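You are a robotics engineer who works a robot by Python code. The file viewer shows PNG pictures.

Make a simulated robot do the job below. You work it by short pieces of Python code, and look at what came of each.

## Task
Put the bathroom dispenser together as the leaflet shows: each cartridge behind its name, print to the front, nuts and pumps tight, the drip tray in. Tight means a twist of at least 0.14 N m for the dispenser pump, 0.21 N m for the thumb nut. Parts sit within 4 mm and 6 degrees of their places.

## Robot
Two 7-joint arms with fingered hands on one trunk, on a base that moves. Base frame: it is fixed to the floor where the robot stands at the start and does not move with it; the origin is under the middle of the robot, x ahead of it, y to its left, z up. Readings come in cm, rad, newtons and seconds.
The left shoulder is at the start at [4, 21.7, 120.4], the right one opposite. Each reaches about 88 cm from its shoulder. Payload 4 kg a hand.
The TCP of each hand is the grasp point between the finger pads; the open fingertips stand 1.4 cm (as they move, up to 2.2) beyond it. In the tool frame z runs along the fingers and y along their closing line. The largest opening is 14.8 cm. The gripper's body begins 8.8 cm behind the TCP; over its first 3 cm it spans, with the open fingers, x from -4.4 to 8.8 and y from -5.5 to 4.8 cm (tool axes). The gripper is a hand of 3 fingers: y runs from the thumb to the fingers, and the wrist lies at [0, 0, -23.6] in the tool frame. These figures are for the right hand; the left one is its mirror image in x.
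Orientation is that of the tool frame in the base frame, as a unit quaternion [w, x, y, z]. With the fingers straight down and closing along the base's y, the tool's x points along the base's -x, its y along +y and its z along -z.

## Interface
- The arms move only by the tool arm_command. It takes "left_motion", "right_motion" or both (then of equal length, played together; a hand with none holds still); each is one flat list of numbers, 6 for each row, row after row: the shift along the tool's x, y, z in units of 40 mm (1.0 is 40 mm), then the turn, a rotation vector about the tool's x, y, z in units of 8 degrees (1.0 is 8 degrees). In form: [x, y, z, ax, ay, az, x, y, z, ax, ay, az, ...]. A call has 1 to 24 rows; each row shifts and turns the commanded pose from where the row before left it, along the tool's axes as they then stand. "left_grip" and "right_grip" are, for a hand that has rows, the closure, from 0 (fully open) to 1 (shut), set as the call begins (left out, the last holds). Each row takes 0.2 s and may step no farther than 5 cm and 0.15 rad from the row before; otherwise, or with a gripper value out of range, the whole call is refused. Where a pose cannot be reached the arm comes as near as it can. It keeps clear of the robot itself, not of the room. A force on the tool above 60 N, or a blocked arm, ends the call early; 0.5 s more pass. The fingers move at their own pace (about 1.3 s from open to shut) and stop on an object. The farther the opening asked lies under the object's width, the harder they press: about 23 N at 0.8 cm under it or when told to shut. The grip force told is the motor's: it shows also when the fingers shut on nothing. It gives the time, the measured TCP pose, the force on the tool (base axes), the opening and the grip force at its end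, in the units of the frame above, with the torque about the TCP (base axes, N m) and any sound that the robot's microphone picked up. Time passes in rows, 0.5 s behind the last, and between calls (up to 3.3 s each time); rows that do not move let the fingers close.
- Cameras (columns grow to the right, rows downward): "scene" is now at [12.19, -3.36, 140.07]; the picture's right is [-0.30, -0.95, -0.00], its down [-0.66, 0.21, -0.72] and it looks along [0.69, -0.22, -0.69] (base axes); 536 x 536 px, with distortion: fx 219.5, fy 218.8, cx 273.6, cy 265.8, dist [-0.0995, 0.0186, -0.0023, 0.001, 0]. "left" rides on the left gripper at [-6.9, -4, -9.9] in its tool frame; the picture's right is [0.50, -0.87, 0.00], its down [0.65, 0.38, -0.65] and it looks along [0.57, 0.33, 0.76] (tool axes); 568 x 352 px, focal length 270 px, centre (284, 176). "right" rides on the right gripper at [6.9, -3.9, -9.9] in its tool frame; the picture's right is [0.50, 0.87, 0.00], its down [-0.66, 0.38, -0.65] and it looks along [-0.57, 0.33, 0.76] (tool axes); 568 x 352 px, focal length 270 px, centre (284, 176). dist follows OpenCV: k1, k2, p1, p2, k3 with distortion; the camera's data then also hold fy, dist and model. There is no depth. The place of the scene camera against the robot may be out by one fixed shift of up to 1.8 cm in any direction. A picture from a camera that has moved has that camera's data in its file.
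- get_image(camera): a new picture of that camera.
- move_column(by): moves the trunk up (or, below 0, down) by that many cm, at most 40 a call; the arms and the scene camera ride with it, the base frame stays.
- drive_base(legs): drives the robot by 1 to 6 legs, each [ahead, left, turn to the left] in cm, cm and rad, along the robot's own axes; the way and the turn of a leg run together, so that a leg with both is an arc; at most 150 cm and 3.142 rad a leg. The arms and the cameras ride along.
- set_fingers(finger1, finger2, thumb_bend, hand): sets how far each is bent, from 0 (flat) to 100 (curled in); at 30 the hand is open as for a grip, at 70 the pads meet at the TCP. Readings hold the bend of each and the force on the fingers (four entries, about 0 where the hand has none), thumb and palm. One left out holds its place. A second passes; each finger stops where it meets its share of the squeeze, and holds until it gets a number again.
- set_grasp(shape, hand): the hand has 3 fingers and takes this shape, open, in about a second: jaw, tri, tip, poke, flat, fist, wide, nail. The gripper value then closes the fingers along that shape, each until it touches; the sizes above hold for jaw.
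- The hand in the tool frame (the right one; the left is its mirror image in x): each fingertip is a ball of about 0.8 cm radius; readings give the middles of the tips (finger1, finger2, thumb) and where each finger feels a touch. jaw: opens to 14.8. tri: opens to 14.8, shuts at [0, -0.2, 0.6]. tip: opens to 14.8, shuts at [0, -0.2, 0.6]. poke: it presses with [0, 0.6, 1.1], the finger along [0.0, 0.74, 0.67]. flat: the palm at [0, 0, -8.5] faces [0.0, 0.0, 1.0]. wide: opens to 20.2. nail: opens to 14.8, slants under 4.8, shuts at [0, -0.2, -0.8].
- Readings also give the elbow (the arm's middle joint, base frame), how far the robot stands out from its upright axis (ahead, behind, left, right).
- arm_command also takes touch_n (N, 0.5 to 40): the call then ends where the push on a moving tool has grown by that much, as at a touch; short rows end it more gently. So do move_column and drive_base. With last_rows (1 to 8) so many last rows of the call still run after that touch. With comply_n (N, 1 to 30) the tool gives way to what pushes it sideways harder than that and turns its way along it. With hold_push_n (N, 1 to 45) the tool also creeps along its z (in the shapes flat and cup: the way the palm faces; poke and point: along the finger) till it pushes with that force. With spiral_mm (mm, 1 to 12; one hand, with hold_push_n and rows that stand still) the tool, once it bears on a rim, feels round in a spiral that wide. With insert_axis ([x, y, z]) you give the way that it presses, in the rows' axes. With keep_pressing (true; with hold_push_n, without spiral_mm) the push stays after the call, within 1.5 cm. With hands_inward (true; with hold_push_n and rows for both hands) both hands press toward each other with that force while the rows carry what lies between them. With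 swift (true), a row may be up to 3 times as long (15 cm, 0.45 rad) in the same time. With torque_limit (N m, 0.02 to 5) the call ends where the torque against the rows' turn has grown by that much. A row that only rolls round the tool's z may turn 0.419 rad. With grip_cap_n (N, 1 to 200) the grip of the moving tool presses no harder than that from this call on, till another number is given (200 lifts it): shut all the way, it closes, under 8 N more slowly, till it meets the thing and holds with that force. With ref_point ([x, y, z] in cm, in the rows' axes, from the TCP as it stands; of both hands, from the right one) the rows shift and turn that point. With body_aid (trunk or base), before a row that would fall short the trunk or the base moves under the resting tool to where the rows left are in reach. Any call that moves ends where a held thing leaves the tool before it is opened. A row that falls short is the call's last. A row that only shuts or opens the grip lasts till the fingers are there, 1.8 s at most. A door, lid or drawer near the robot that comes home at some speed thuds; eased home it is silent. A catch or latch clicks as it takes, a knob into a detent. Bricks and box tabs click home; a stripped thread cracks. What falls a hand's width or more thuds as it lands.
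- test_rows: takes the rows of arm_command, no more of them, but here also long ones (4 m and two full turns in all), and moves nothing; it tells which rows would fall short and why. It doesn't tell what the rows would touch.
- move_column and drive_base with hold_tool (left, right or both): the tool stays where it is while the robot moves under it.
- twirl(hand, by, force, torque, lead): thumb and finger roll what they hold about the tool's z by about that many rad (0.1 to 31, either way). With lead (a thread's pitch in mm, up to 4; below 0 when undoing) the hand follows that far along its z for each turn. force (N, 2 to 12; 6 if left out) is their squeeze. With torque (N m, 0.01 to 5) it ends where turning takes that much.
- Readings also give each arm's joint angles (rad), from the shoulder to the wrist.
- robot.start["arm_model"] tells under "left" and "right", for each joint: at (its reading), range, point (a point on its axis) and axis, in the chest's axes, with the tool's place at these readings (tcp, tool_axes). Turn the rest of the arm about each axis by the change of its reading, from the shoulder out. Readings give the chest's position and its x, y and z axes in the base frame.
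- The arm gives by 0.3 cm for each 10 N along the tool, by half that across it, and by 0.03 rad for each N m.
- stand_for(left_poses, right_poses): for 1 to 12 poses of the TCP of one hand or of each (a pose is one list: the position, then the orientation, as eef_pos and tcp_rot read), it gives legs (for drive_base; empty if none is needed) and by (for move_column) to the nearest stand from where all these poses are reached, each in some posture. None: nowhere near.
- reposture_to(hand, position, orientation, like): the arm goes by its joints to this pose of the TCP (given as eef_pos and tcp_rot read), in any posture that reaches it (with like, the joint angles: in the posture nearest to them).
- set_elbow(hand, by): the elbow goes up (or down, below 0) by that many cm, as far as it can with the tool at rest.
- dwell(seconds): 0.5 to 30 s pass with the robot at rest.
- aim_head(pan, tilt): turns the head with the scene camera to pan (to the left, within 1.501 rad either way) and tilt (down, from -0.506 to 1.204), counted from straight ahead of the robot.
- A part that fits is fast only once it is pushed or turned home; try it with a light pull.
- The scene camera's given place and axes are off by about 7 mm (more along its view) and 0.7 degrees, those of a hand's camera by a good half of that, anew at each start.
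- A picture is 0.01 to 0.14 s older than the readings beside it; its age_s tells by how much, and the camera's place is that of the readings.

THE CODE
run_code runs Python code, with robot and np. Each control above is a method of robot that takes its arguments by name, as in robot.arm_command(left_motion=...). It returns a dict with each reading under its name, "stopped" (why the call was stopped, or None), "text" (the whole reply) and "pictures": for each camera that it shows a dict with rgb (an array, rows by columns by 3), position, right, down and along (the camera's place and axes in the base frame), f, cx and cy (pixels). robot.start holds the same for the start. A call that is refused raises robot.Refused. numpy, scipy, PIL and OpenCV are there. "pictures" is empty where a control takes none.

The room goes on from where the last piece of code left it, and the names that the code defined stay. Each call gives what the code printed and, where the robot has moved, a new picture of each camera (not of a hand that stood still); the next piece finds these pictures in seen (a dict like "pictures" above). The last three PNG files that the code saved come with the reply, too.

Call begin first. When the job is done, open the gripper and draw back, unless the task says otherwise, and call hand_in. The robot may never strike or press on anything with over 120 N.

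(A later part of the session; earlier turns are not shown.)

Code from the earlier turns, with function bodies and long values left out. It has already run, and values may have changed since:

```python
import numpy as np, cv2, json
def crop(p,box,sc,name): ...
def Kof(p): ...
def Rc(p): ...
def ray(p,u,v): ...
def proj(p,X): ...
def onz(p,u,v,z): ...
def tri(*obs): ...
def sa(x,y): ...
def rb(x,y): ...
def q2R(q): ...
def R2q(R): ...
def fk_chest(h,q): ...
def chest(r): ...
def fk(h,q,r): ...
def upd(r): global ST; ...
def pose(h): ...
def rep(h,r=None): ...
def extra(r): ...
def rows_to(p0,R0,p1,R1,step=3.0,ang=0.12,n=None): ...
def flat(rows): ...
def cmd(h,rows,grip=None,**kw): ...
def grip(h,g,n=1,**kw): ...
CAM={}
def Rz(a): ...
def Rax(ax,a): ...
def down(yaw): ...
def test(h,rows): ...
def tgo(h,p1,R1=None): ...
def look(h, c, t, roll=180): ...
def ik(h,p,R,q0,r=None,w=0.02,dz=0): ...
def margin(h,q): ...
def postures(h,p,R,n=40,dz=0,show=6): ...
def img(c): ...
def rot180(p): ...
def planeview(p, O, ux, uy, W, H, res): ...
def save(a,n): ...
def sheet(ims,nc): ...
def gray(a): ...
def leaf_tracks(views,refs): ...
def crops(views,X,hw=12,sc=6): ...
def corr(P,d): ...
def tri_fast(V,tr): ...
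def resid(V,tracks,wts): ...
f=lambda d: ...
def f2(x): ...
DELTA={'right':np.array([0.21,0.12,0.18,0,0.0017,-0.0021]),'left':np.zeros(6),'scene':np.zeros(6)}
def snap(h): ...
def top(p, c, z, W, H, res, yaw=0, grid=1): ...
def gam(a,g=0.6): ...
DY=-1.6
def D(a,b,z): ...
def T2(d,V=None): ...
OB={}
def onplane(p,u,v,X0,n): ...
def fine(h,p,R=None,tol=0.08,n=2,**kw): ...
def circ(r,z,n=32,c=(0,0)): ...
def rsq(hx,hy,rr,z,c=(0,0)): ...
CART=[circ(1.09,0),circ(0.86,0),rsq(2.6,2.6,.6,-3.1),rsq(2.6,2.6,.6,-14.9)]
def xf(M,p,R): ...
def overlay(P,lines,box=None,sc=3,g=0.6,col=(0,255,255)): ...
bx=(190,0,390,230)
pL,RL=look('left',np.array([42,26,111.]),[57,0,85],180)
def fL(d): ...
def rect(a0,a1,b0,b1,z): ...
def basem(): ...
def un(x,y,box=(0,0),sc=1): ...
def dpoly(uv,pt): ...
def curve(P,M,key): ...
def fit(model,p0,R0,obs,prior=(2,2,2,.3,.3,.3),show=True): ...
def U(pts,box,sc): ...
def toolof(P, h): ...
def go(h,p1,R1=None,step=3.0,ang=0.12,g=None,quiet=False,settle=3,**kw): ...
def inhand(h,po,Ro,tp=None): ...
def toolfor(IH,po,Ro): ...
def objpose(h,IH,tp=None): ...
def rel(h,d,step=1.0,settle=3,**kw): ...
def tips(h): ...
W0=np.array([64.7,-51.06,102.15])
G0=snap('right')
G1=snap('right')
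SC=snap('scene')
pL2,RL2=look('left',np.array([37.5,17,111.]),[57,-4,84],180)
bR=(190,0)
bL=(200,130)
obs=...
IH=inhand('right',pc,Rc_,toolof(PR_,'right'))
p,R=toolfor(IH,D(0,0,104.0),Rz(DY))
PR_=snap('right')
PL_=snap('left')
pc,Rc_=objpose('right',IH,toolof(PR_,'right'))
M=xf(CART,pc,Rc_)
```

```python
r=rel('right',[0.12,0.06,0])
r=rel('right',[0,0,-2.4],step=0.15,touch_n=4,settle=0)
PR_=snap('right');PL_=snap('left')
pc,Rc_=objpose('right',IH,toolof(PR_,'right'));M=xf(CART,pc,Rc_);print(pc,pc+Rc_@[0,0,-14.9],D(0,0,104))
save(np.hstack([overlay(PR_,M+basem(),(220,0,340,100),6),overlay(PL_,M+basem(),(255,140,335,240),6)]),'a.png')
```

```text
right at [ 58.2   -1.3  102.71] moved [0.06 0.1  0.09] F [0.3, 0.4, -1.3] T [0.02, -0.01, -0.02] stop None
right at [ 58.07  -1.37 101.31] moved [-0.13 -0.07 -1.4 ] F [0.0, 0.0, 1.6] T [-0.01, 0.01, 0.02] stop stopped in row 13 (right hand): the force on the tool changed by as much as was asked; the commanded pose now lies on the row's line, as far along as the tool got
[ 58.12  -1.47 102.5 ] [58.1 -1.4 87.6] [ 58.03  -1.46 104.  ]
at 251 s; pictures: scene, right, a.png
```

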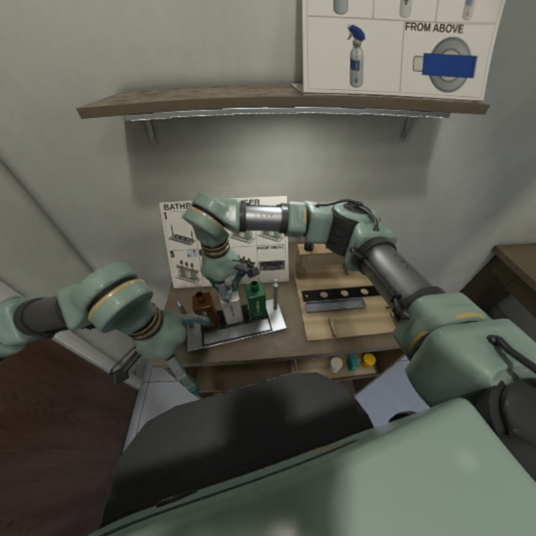

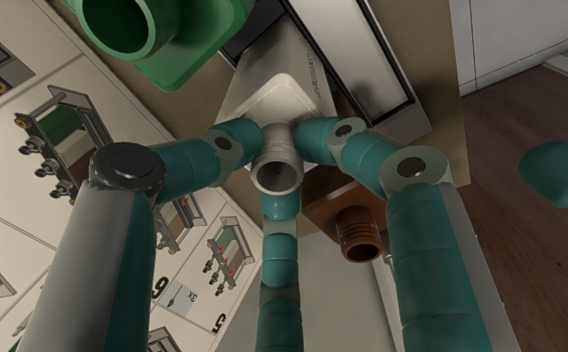

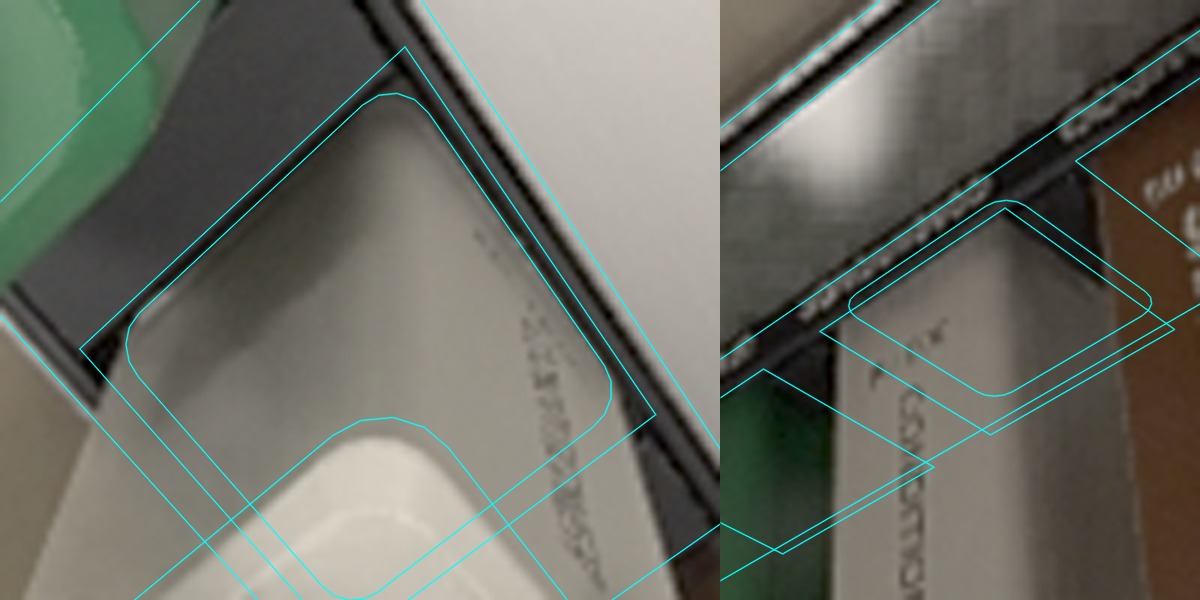

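```python
r=grip('right',0.68)
r=rel('right',[0,0,9],step=1.5)
r=go('left',pL,RL,quiet=True)
upd(robot.set_grasp(shape='wide',hand='right'))
VN=[]
for pt,yaw in[(D(-2,0,114),-25),(D(0,-2,114),60),(D(2,0,114),150),(D(0,2,114),235)]:
    r=go('right',pt,down(yaw),quiet=True);VN.append(snap('right'))
save(sheet([gam(top(v,D(0,0,0),102.2,32,7,38,DY,grid=1),.7) for v in VN],1),'a.png')
```

```text
right at [ 58.21  -1.3  110.16] moved [0.14 0.07 8.89] F [-0.3, 0.0, 0.4] T [0.01, 0.02, 0.0] stop None
at 270 s; pictures: scene, right, left, a.png
```

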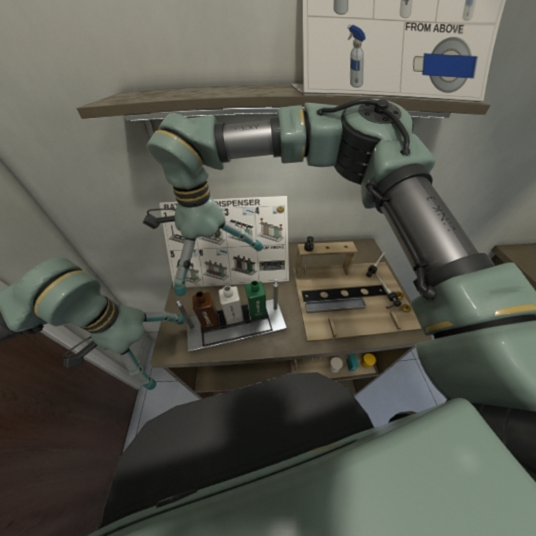

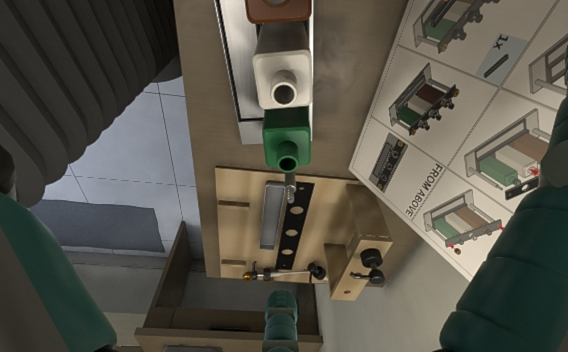

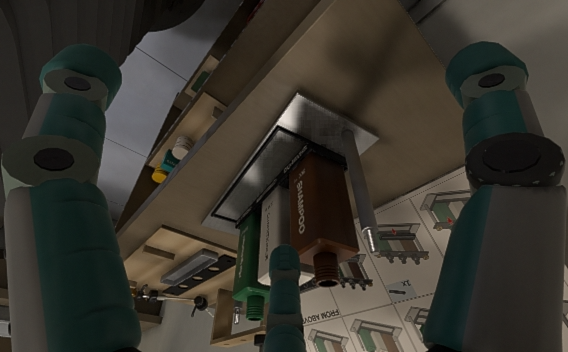

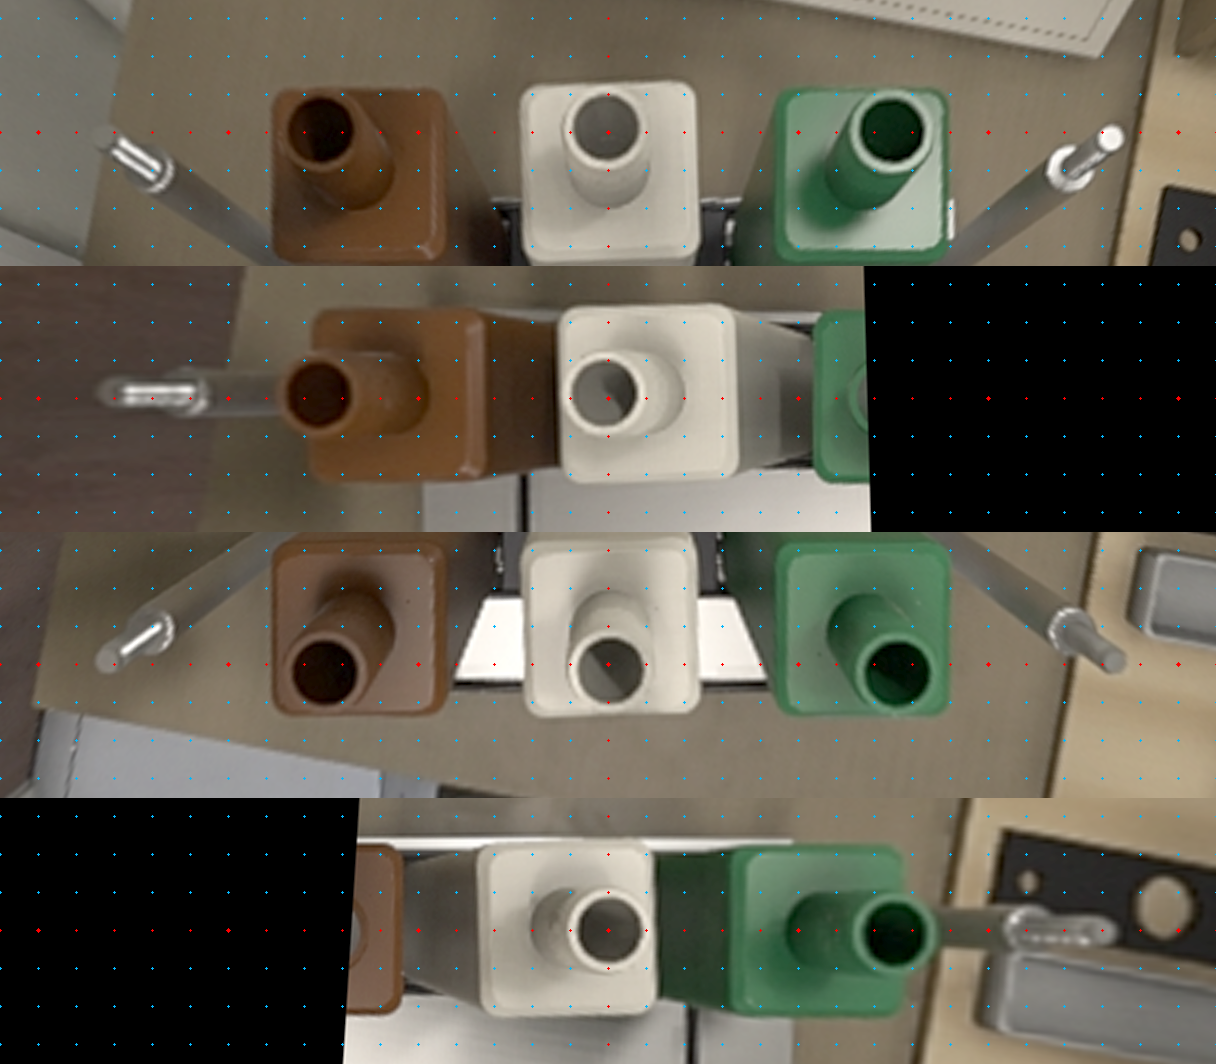

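```python
r=go('right',[52,-25,113],down(235),quiet=True)
VQ=[]
for pt,yaw in[((54,-40,104),230),((52,-53,101),225),((54,-53,100),140),((52,-55,100),50),((49,-52,100),-40),((52,-39,103),-42)]:
    r=go('right',pt,down(yaw),quiet=True)
    if r['stopped']:break
    VQ.append(snap('right'))
for k in range(3): save(cv2.resize(sheet([gam(v['rgb'],.75) for v in VQ[2*k:2*k+2]],1),None,fx=2,fy=2,interpolation=cv2.INTER_CUBIC),'abc'[k]+'.png')
```

```text
right at [ 51.61 -39.09 103.21] err [-0.39 -0.09  0.21] ang 0.3 F [-0.1, 0.0, -0.4] w 20.12 q [1.443, 1.218, -1.466, 1.937, -2.238, 1.908, 2.402] el [28.11, -55.05, 127.11] stop None
at 289 s; pictures: scene, right, a.png, b.png, c.png
```

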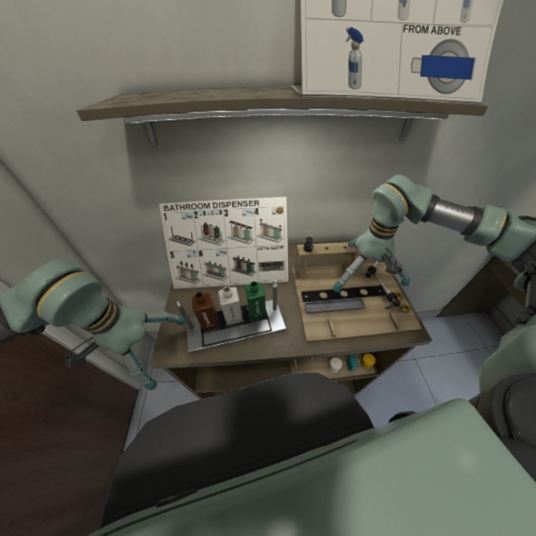

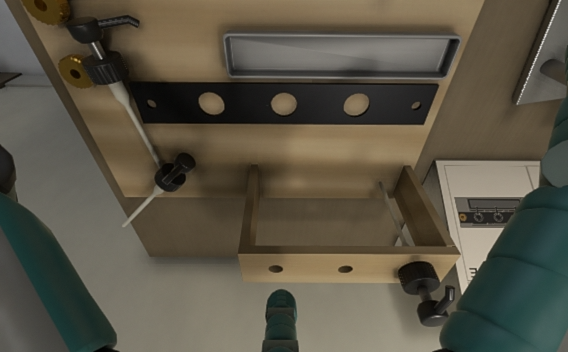

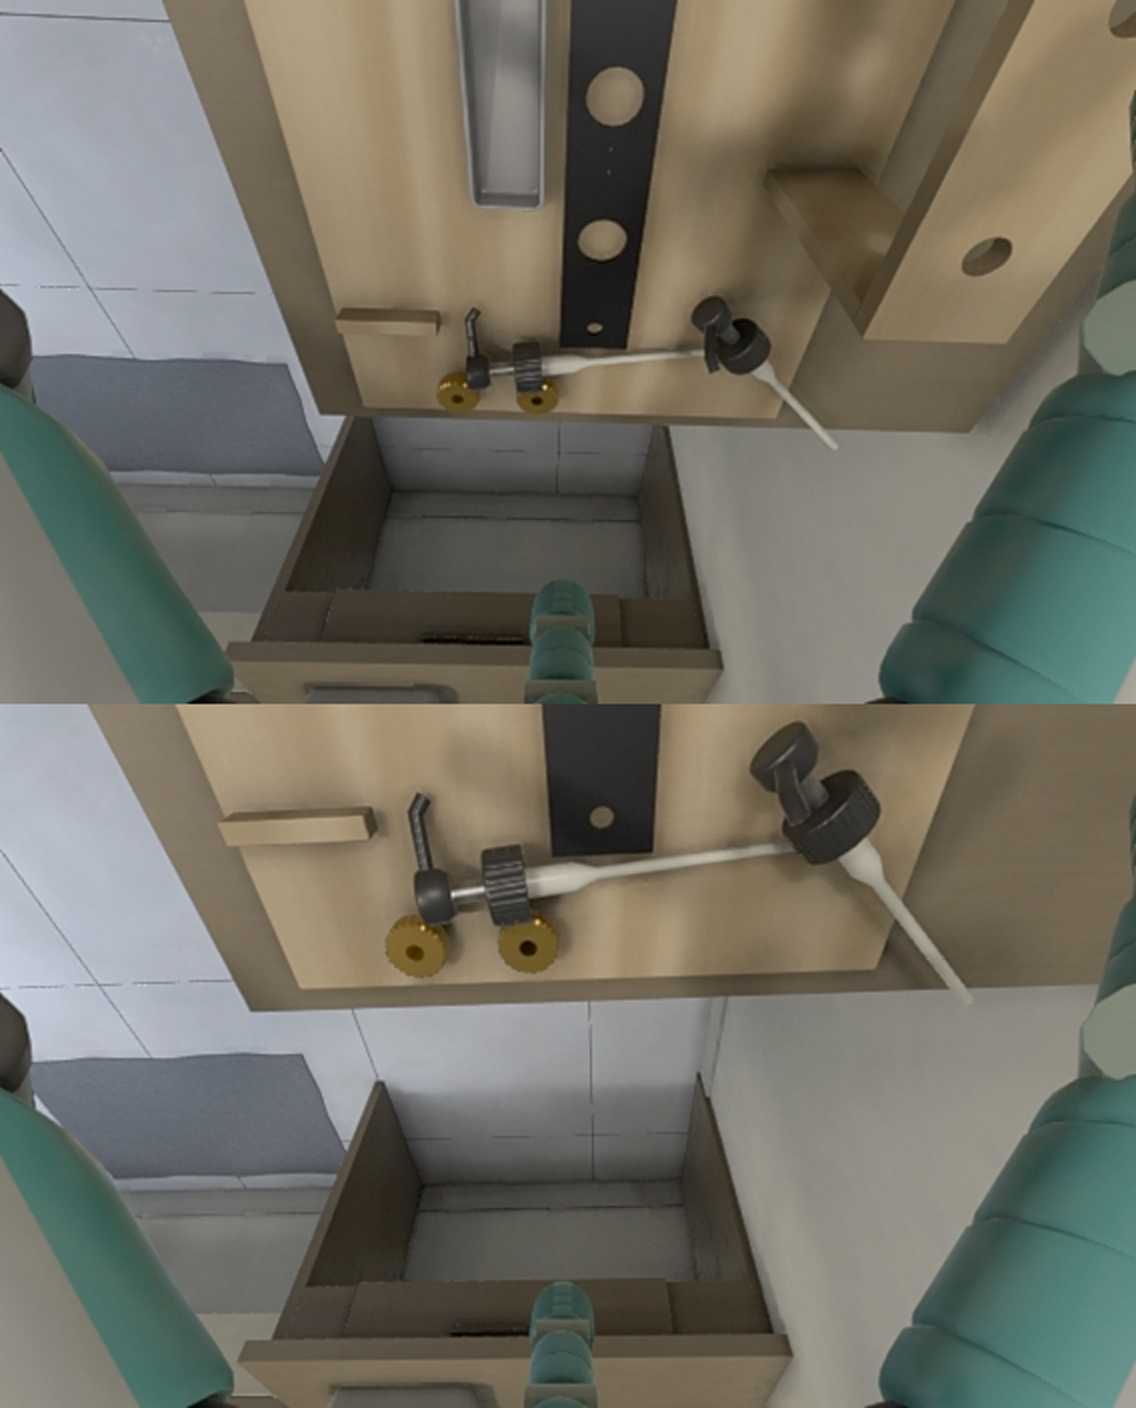

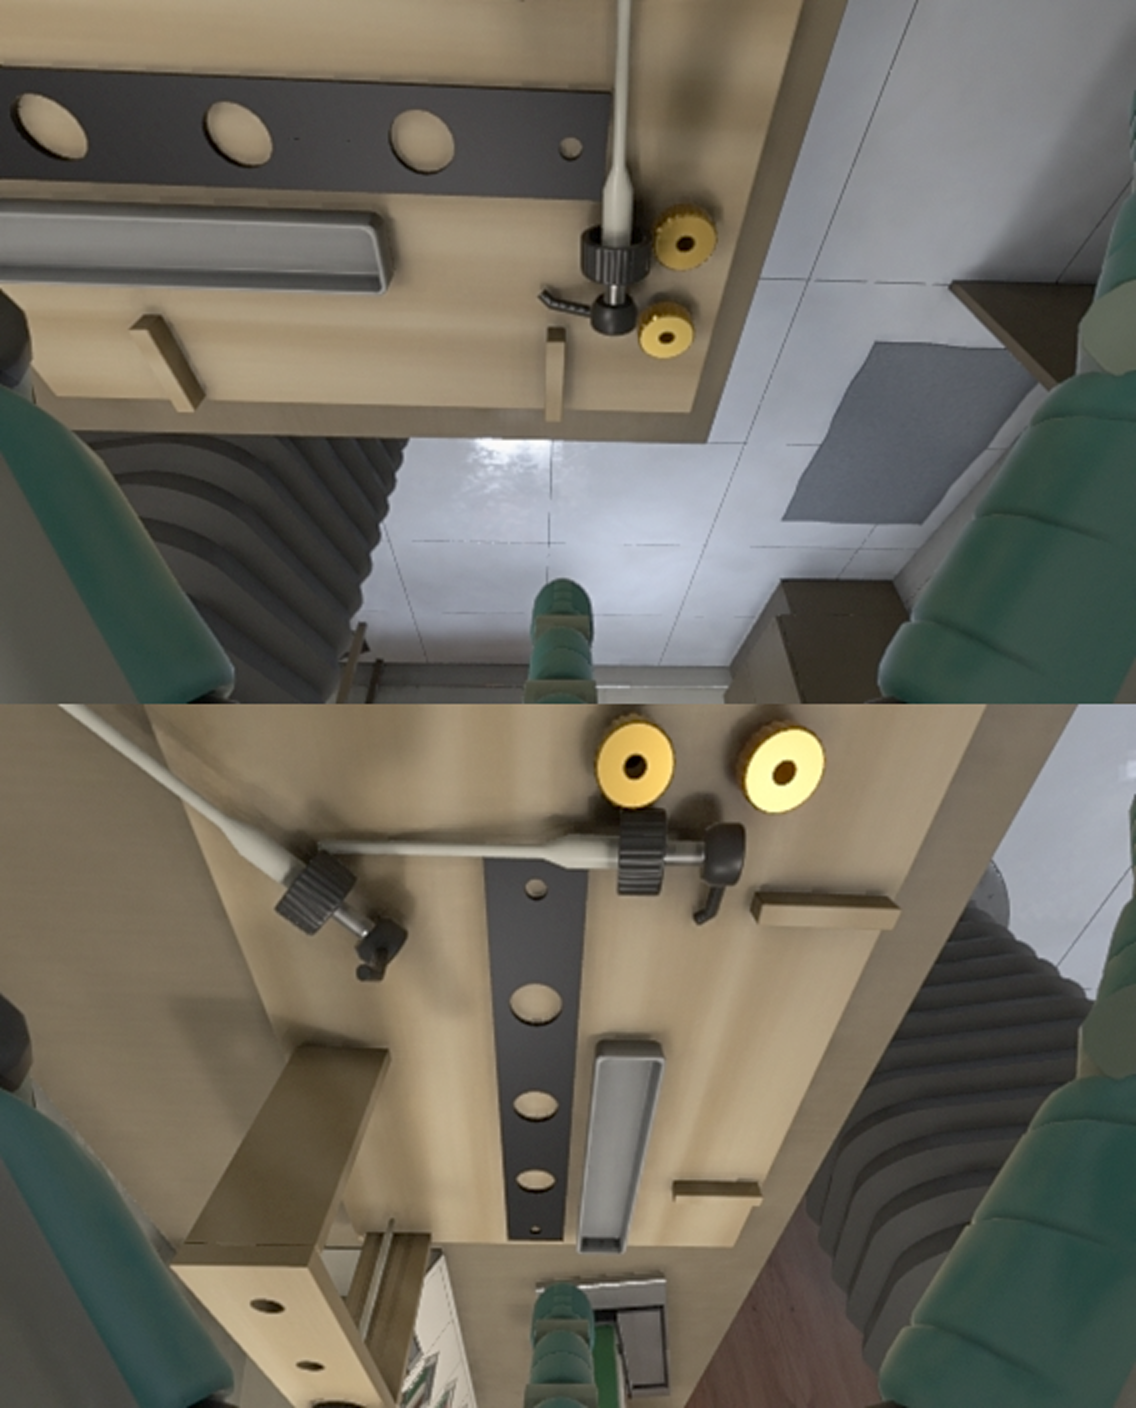

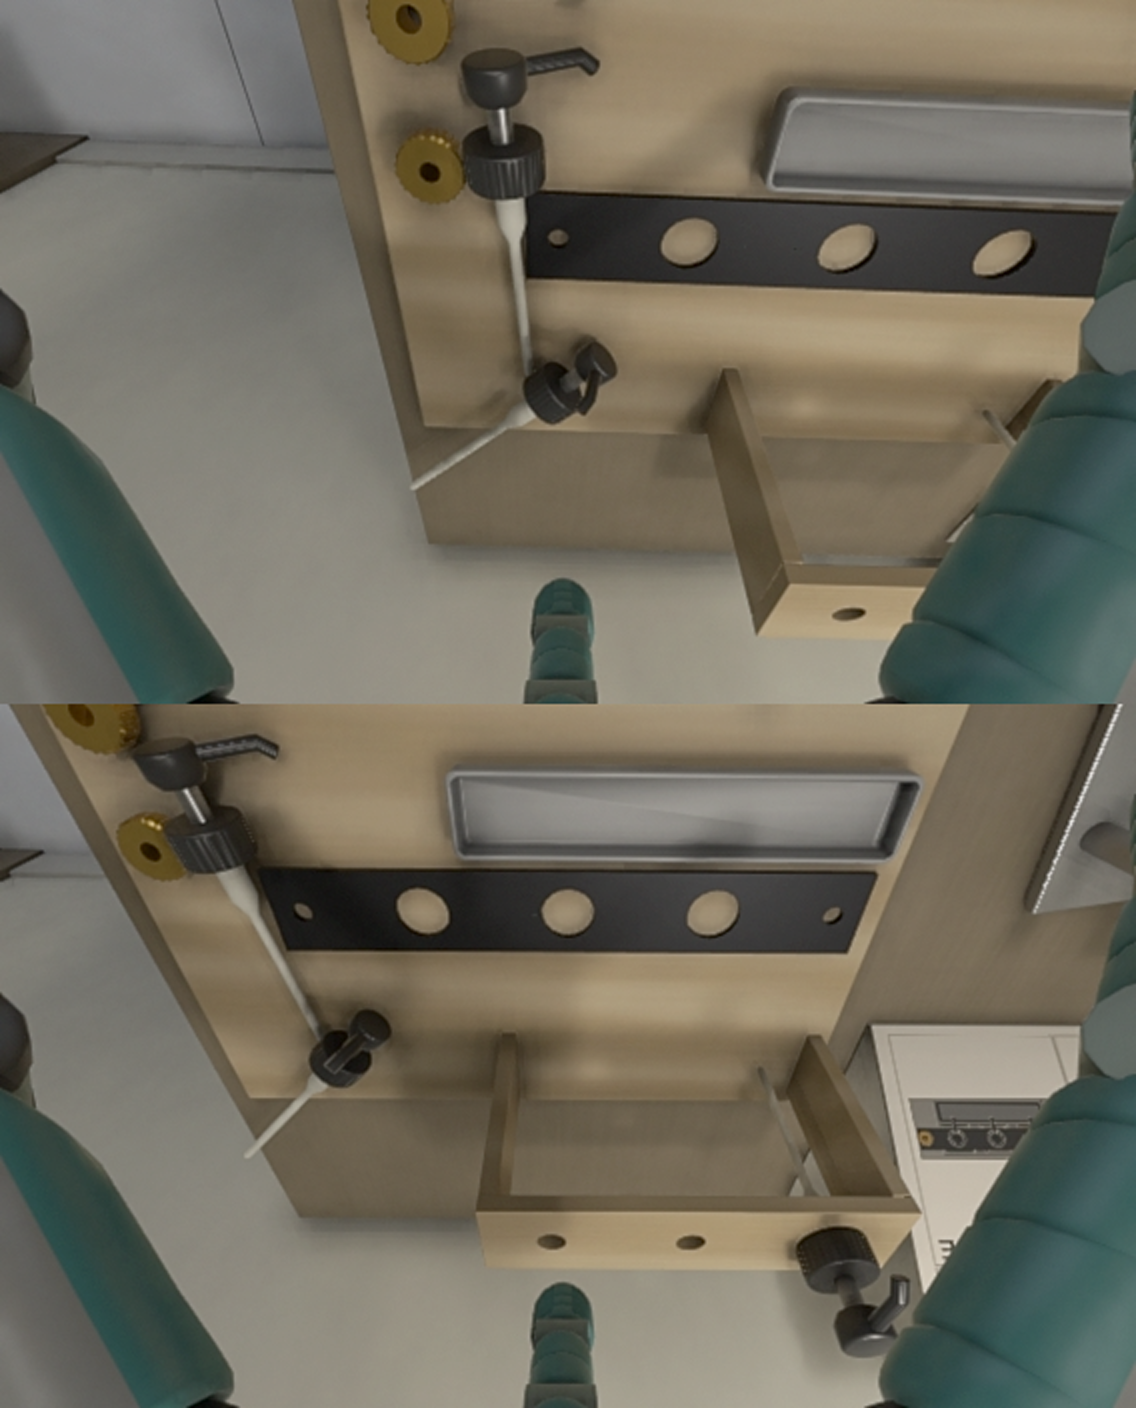

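```python
for n,d in {'Acol':{0:(527,366),1:(506,885),2:(616,255),3:(642,851),4:(504,162),5:(211,838)},'Ahead':{0:(478,372),1:(434,896),2:(613,314),3:(724,853),4:(494,78),5:(168,762)},
'Asp':{0:(476,311),1:(424,797),2:(542,294),3:(699,919),4:(595,68),5:(275,749)},'Acone':{1:(590,873),2:(619,170),3:(548,853),4:(515,243),5:(255,915)},
'Bcol':{0:(743,346),1:(832,817),3:(316,893),4:(552,393),5:(340,1060)},'Bhead':{0:(712,317),1:(784,757),3:(382,942),4:(595,362),5:(368,1030)},'Btip':{0:(835,447),1:(968,1001),4:(413,488),5:(247,1156)},'Bsp':{0:(713,368),1:(798,820),3:(365,973),4:(585,410),5:(332,1066)},
'nut1':{0:(458,398),1:(415,953),2:(666,338),3:(784,772),4:(409,16)},'nut2':{0:(537,401),1:(528,948),2:(684,243),3:(635,766),4:(430,172),5:(150,851)},
'railRb':{0:(437,328),1:(370,828),2:(555,340),3:(761,913)},'railRf':{0:(338,327),1:(222,834),2:(553,420),3:(896,918)},'railLb':{2:(141,329),3:(674,1194)},'railLf':{2:(186,411),3:(761,1195)},
'barR':{0:(594,329),1:(601,818),2:(570,148),3:(535,888),4:(558,238),5:(303,911)},'barL':{3:(535,1230),5:(832,914)},'barM':{0:(615,96),2:(238,134),3:(535,1106),4:(846,247),5:(567,913)},
'barRB':{0:(627,349),1:(653,854),3:(484,858),5:(287,950)},'boardBR':{0:(779,417),1:(875,969),4:(423,427),5:(248,1098)},'boardFR':{1:(300,989),2:(691,412)},'tableFR':{0:(321,414),1:(252,1010),2:(708,442)},'tableBR':{0:(971,432),4:(429,543),5:(300,1216)},
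'trayRB':{0:(543,207),2:(379,226),4:(769,189),5:(458,860)},'trayRF':{0:(474,207),2:(386,292),4:(788,91),5:(449,772)},
'h3':{0:(987,256),3:(267,1306),4:(848,613),5:(551,1242)},'h2':{3:(310,1366),5:(690,1242)},
}.items():
    OB[n],e=T2(d,VQ);print(n,OB[n],e)
BY=-12.1
save(sheet([gam(top(VQ[i],OB['barM'],87.6,34,14,34,BY),.7) for i in(5,2,0)],1),'a.png')
save(sheet([gam(top(VQ[i],OB['barM'],88.7,34,14,34,BY),.7) for i in(5,2,3)],1),'b.png')
```

```text
Acol [ 49.06 -54.41  88.88] [0.08 0.06 0.05 0.08 0.08 0.04]
Ahead [ 46.02 -53.96  89.24] [0.02 0.07 0.05 0.09 0.06 0.01]
Asp [ 46.68 -50.49  87.58] [0.04 0.16 0.05 0.07 0.11 0.1 ]
Acone [ 52.73 -54.89  88.66] [0.1  0.09 0.14 0.09 0.19]
Bcol [ 62.3  -55.04  88.77] [0.1  0.06 0.11 0.08 0.03]
Bhead [ 60.48 -52.42  88.76] [0.07 0.05 0.05 0.13 0.06]
Btip [ 69.22 -65.74  88.93] [0.04 0.05 0.01 0.08]
Bsp [ 59.87 -53.07  92.5 ] [0.04 0.29 0.04 0.17 0.11]
nut1 [ 43.85 -56.38  88.86] [0.03 0.14 0.02 0.03 0.11]
nut2 [ 49.04 -57.46  88.88] [0.05 0.11 0.05 0.06 0.07 0.04]
railRb [ 44.29 -50.83  88.43] [0.07 0.21 0.07 0.14]
railRf [ 38.5  -49.6   88.54] [0.02 0.05 0.04 0.03]
railLb [ 48.62 -30.36  88.31] [0.09 0.09]
railLf [ 42.6  -28.61  88.  ] [0.14 0.14]
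barR [ 53.54 -53.13  87.53] [0.04 0.1  0.02 0.   0.05 0.09]
barL [ 59.16 -26.67  87.61] [0.05 0.05]
barM [ 56.38 -39.88  87.45] [0.04 0.01 0.07 0.08 0.04]
barRB [ 55.34 -54.94  87.84] [0.05 0.19 0.09 0.1 ]
boardBR [ 65.67 -64.24  86.9 ] [0.11 0.13 0.03 0.03]
boardFR [ 36.33 -57.75  87.22] [0.01 0.01]
tableFR [ 31.76 -59.01  85.94] [0.05 0.06 0.02]
tableBR [ 81.01 -69.52  85.94] [0.12 0.04 0.08]
trayRB [ 52.16 -44.18  88.61] [0.06 0.3  0.16 0.15]
trayRF [ 48.67 -43.45  88.46] [0.13 0.06 0.16 0.16]
h3 [ 66.51 -42.75  99.75] [0.05 0.05 0.09 0.03]
h2 [ 67.83 -36.39  99.8 ] [0.02 0.02]
at 289 s; pictures: a.png, b.png
```

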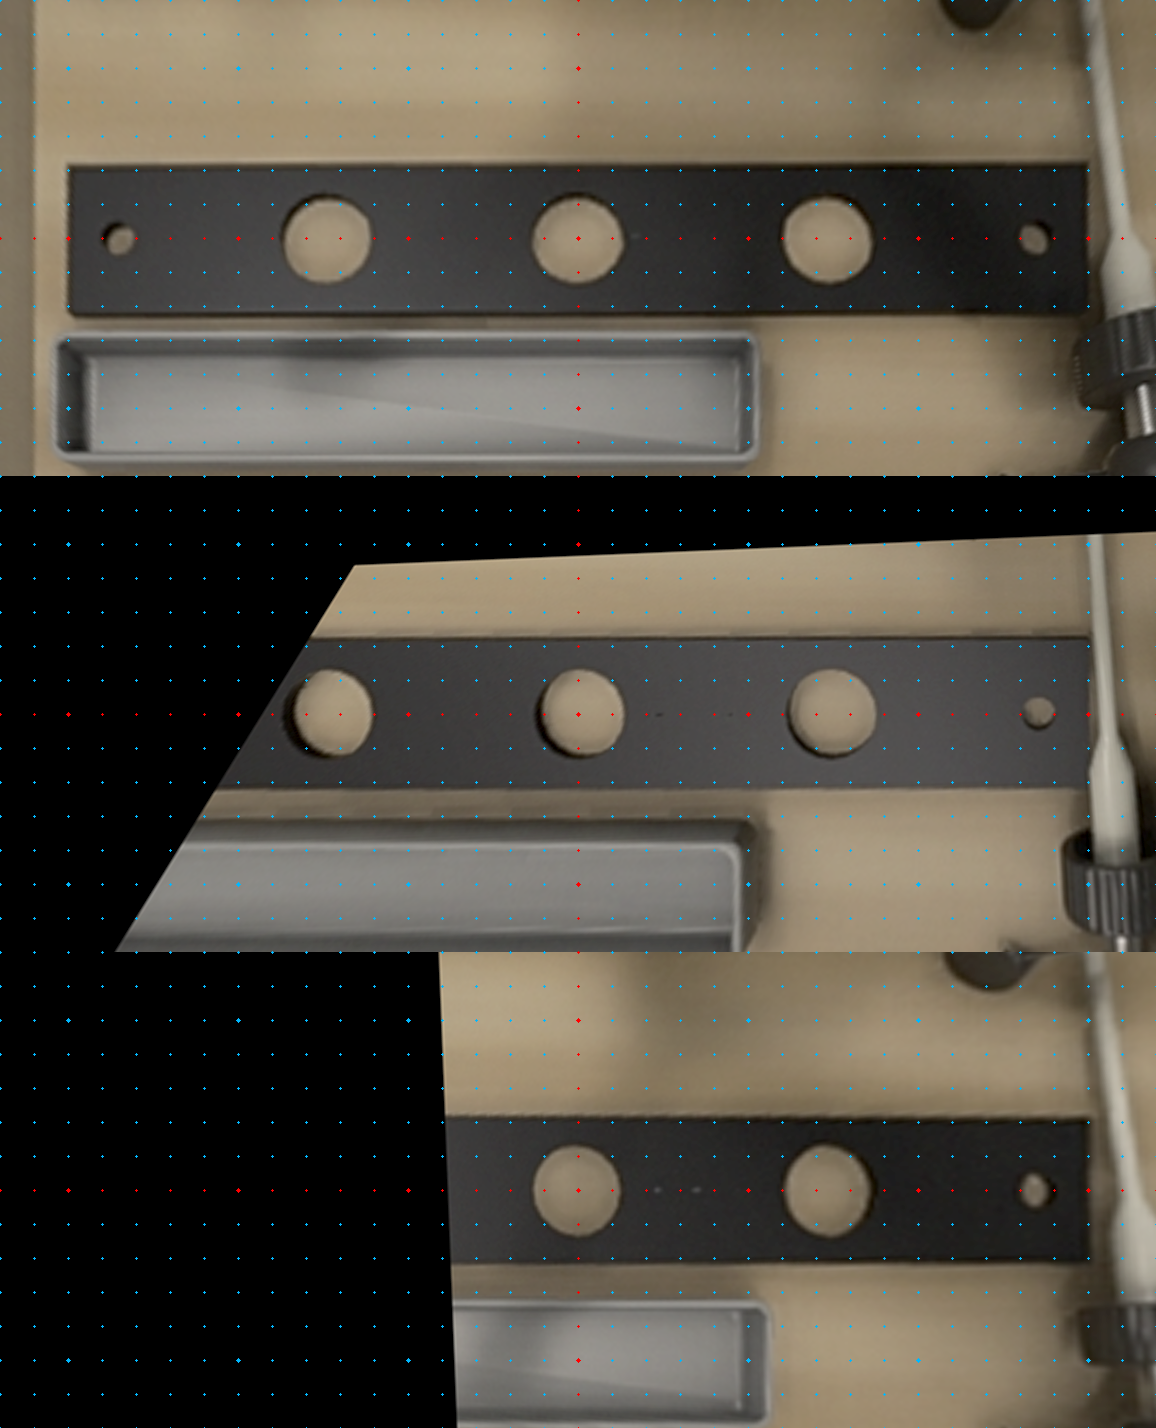

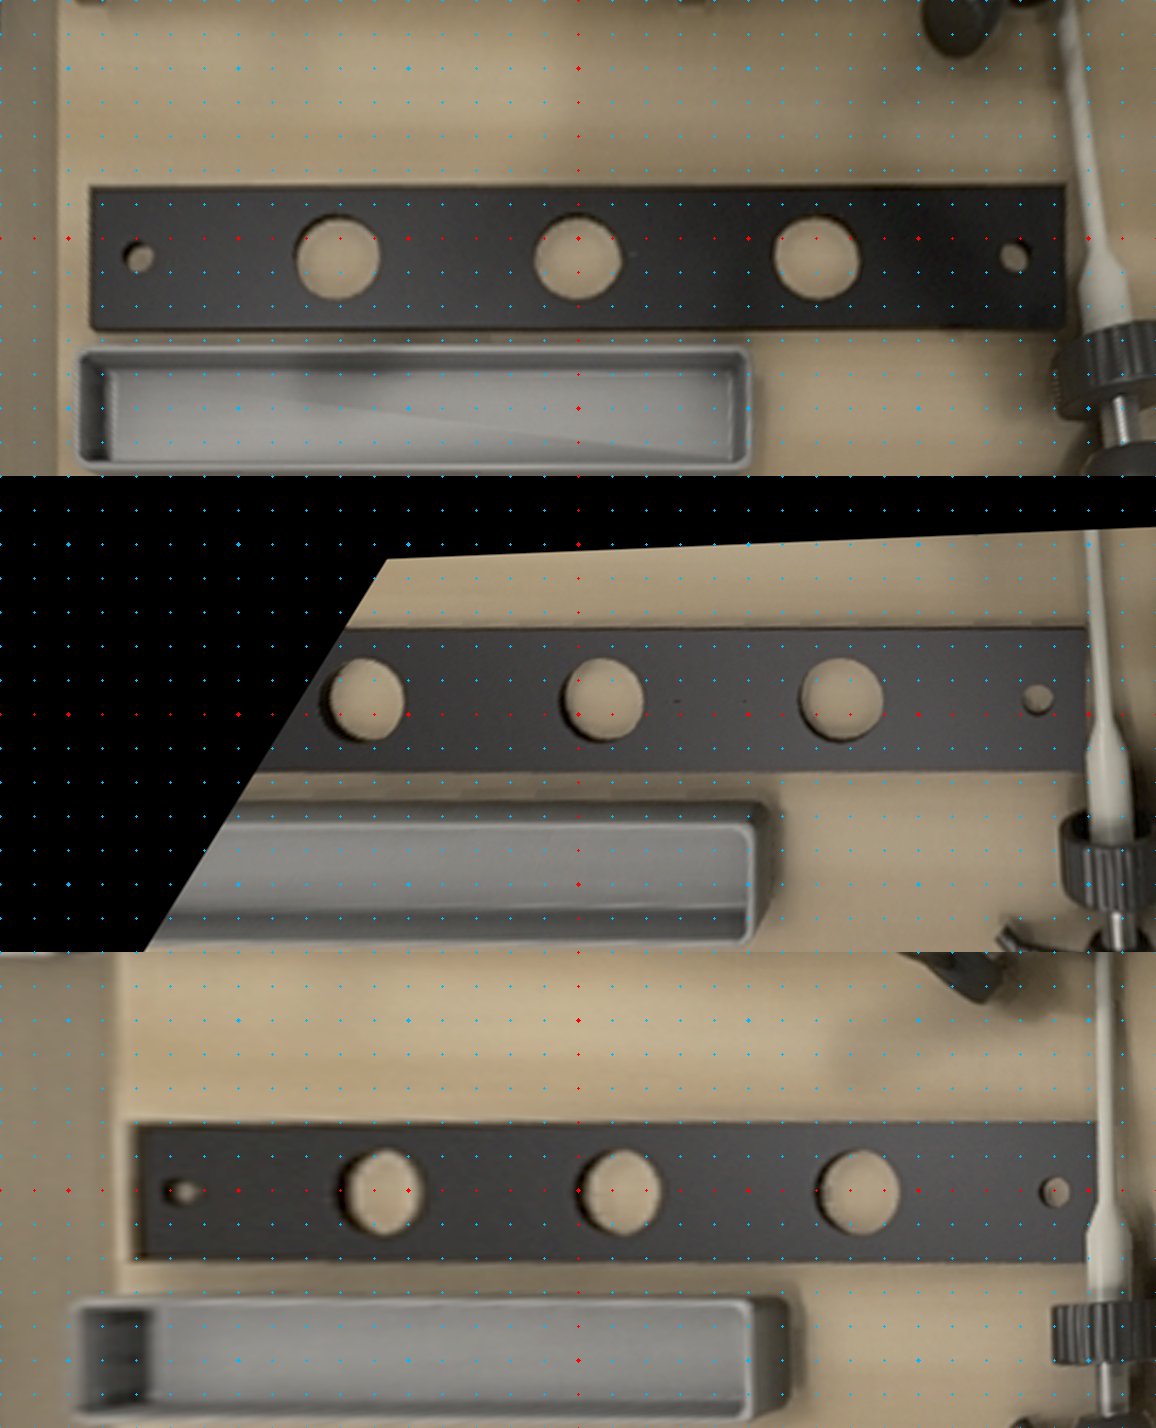

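```python
upd(robot.set_grasp(shape='nail',hand='right'))
r=go('right',[48,-25,110],down(0),g=0.6,quiet=True)
r=go('right',[42,-8,100],down(60),quiet=True)
pL3,RL3=look('left',np.array([44,22,108.]),[42,-8,88],180);print(pL3,RL3[:,2]);tgo('left',pL3,RL3)
for uv in[(470,157),(397,111)]:
    Pt=dict(position=CAM['right'][0],right=CAM['right'][1][:,0],down=CAM['right'][1][:,1],along=CAM['right'][1][:,2],f=270.1,cx=284,cy=176);Pt=corr(Pt,DELTA['right'])
    n=np.array([.5,-.866,0]);X=onplane(Pt,*uv,n*0.9,n);print(X@[.866,.5,0],X[2])
```

```text
[ 43.35  11.86 100.62] [-0.02 -0.27 -0.96]
every row is in reach
left fingertips at the last pose, as now bent (base frame): [[36.5, 16.2, 99.0], [42.8, 3.9, 102.2], [50.6, 15.2, 99.0]]
6.043141678574974 -4.611425270336057
5.25711683772794 -1.5083302312713567
at 295 s; pictures: scene, right
```

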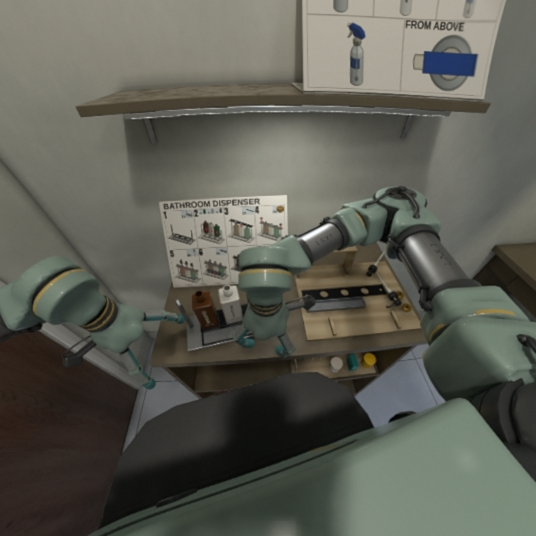

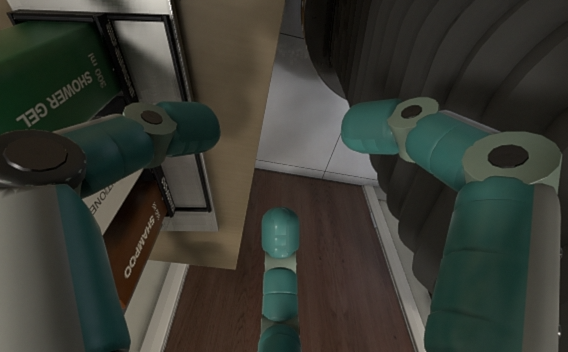

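```python
r=go('right',[44,-20,106],down(70),quiet=True)
upd(robot.set_grasp(shape='tip',hand='right'))
grip('right',1.0,grip_cap_n=6)
BC=np.array([56.38,-39.88])
def B(a,b,z): return np.r_[BC,z]+Rz(BY)@np.array([a,b,0.])
r=go('right',B(-2,0,106),down(78),quiet=True)
r=go('right',B(0,0,91),down(78),step=2,touch_n=6)
r=go('right',B(0,0,89.8),down(78),step=1)
tips('right')
BARM=[rect(-2.2,2.2,-15,15,0)]+[circ(1.35,0,c=(0,b)) for b in(-7.42,0,7.42)]+[circ(.5,0,c=(0,b)) for b in(-13.5,13.5)]
P=snap('right');save(overlay(P,xf(BARM,B(0,0,87.6),Rz(BY)),(150,0,420,300),3.5),'a.png')
```

```text
right at [ 56.4  -39.93  91.16] err [ 0.02 -0.05  0.16] ang 0.2 F [-0.2, -0.5, -0.8] w 0.01 q [1.457, 1.058, -1.852, 1.648, -2.068, 1.412, 0.419] el [33.26, -52.15, 125.32] stop None
right at [ 56.41 -39.87  89.73] err [ 0.03  0.01 -0.07] ang 0.4 F [-0.6, -0.3, -0.4] w 0.01 q [1.429, 1.045, -1.854, 1.63, -2.075, 1.389, 0.429] el [33.51, -51.56, 124.76] stop None
tips r [0.68 0.65 0.82] z [0.63 0.6  0.69] ff [0.0, 0.1, 0.0, 0.0, 0.1, 0.1] w 0.01 F [-0.6, -0.3, -0.4]
at 315 s; pictures: scene, right, a.png
```

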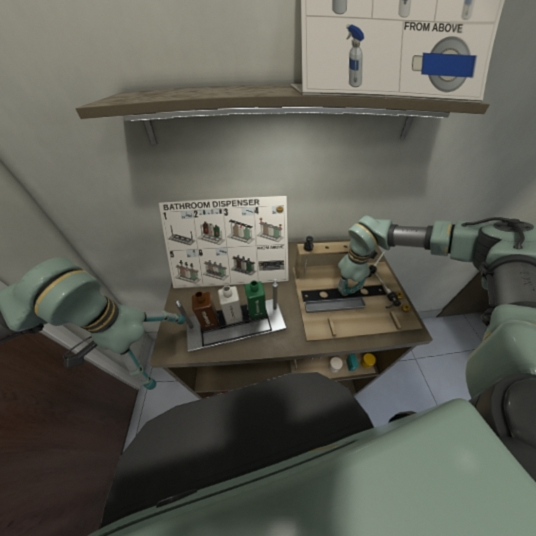

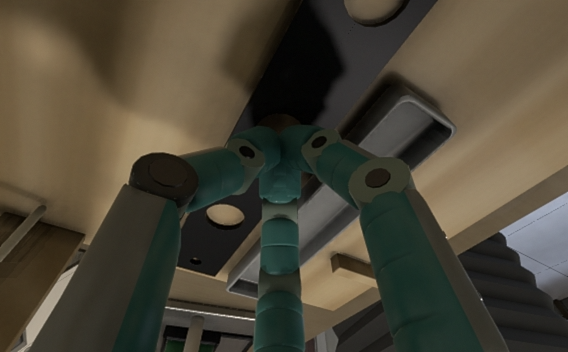

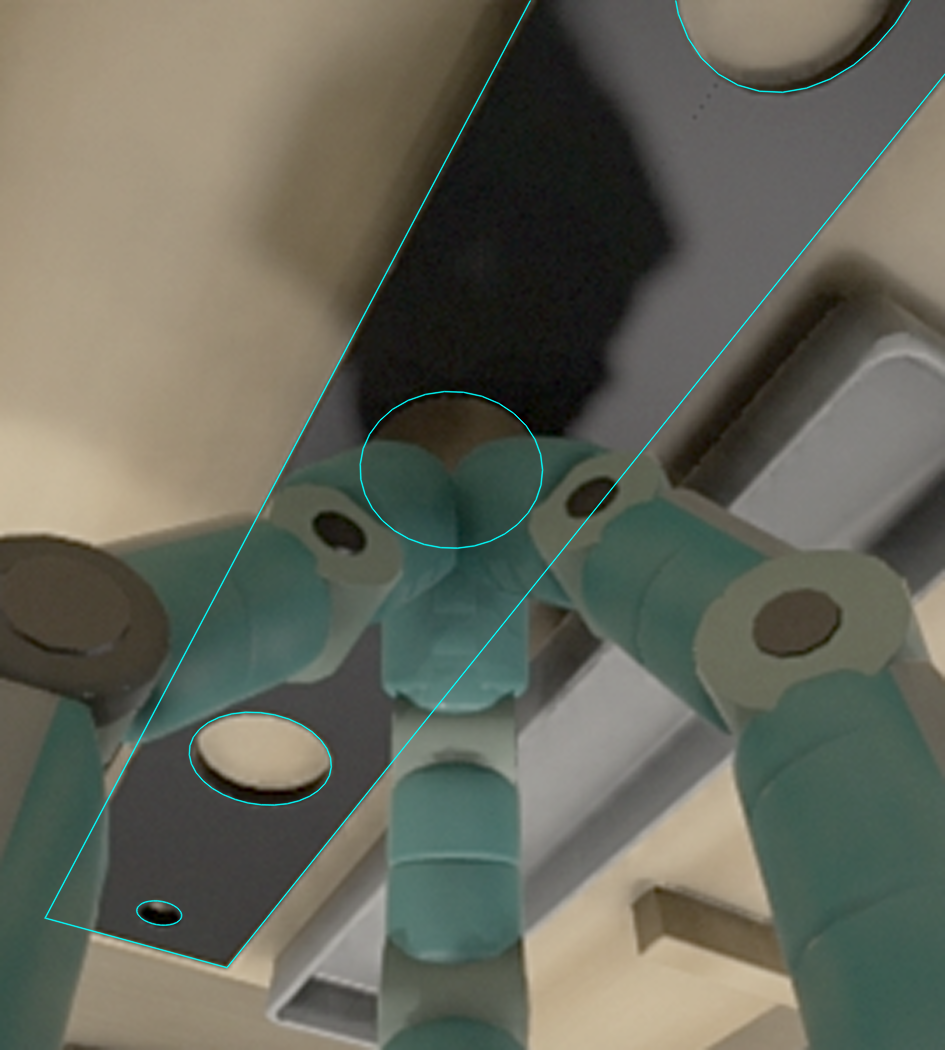

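```python
r=rel('right',[0,0,-1.8],step=0.1,touch_n=2.5,settle=0);tips('right')
zt=pose('right')[0][2]
d=B(2.3,0.5,0)-B(0,0,0)
r=rel('right',d,step=0.2,touch_n=8);tips('right')
r=rel('right',[-0.2,0,4],step=1)
P=snap('right');save(overlay(P,xf(BARM,B(2.2,0.5,87.6),Rz(BY)),(150,0,420,300),3.5),'a.png')
```

```text
right at [ 56.33 -39.74  88.78] moved [-0.08  0.13 -0.95] F [-0.5, -0.1, 0.9] T [-0.01, 0.01, 0.02] stop stopped in row 13 (right hand): the force on the tool changed by as much as was asked; the commanded pose now lies on the row's line, as far along as the tool got
tips r [0.68 0.52 0.82] z [0.63 0.61 0.69] ff [0.1, 0.1, 0.1, 0.0, 0.0, 0.0] w 0.01 F [-0.5, -0.1, 0.9]
right at [ 58.55 -39.65  88.71] moved [ 2.22  0.09 -0.07] F [-1.1, -0.4, 2.6] T [-0.01, 0.01, 0.01] stop None
tips r [0.68 0.6  0.82] z [0.63 0.75 0.69] ff [0.0, 0.0, 0.1, 0.0, 0.1, 0.0] w 0.01 F [-1.1, -0.4, 2.6]
right at [ 58.31 -39.67  92.59] moved [-0.24 -0.02  3.88] F [0.3, 0.2, -0.4] T [-0.01, 0.01, 0.01] stop None
at 323 s; pictures: scene, right, a.png
```

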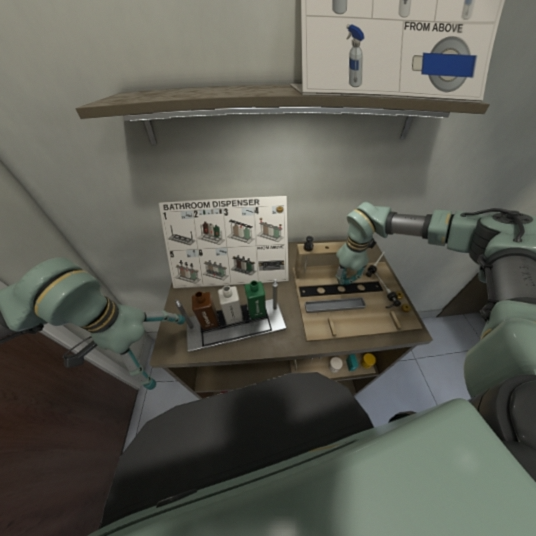

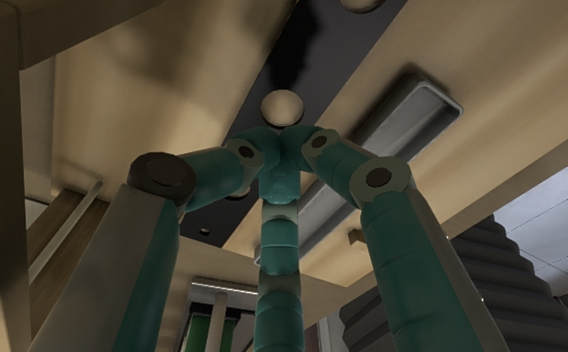

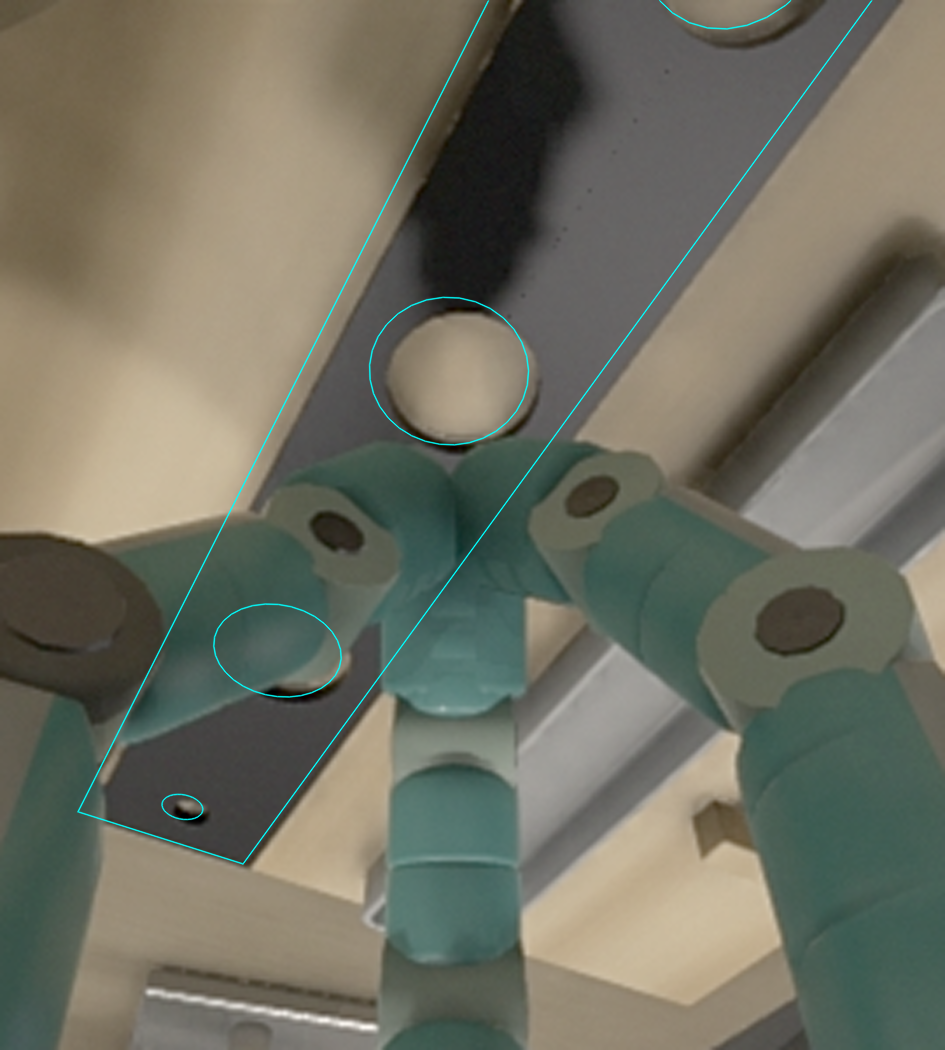

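```python
bp,bR_=B(2.03,0.7,87.6),Rz(BY)
r=go('right',B(1.1,0.7,91.5),down(78),g=0.5,step=1,grip_cap_n=6)
grip('right',0.5);tips('right')
P=snap('right');save(overlay(P,xf(BARM,bp,bR_),(110,0,460,300),3),'a.png')
```

```text
right at [ 57.71 -39.5   91.57] err [ 0.11 -0.07  0.07] ang 0.1 F [-0.7, 0.4, -1.2] w 7.28 q [1.461, 1.028, -1.834, 1.599, -2.054, 1.436, 0.387] el [33.77, -51.46, 125.29] stop None
tips r [4.54 4.48 4.45] z [0.67 0.54 0.65] ff [0.0, 0.0, 0.0, 0.1, 0.0, 0.0] w 7.28 F [-0.4, 0.2, 1.2]
at 325 s; pictures: scene, right, a.png
```

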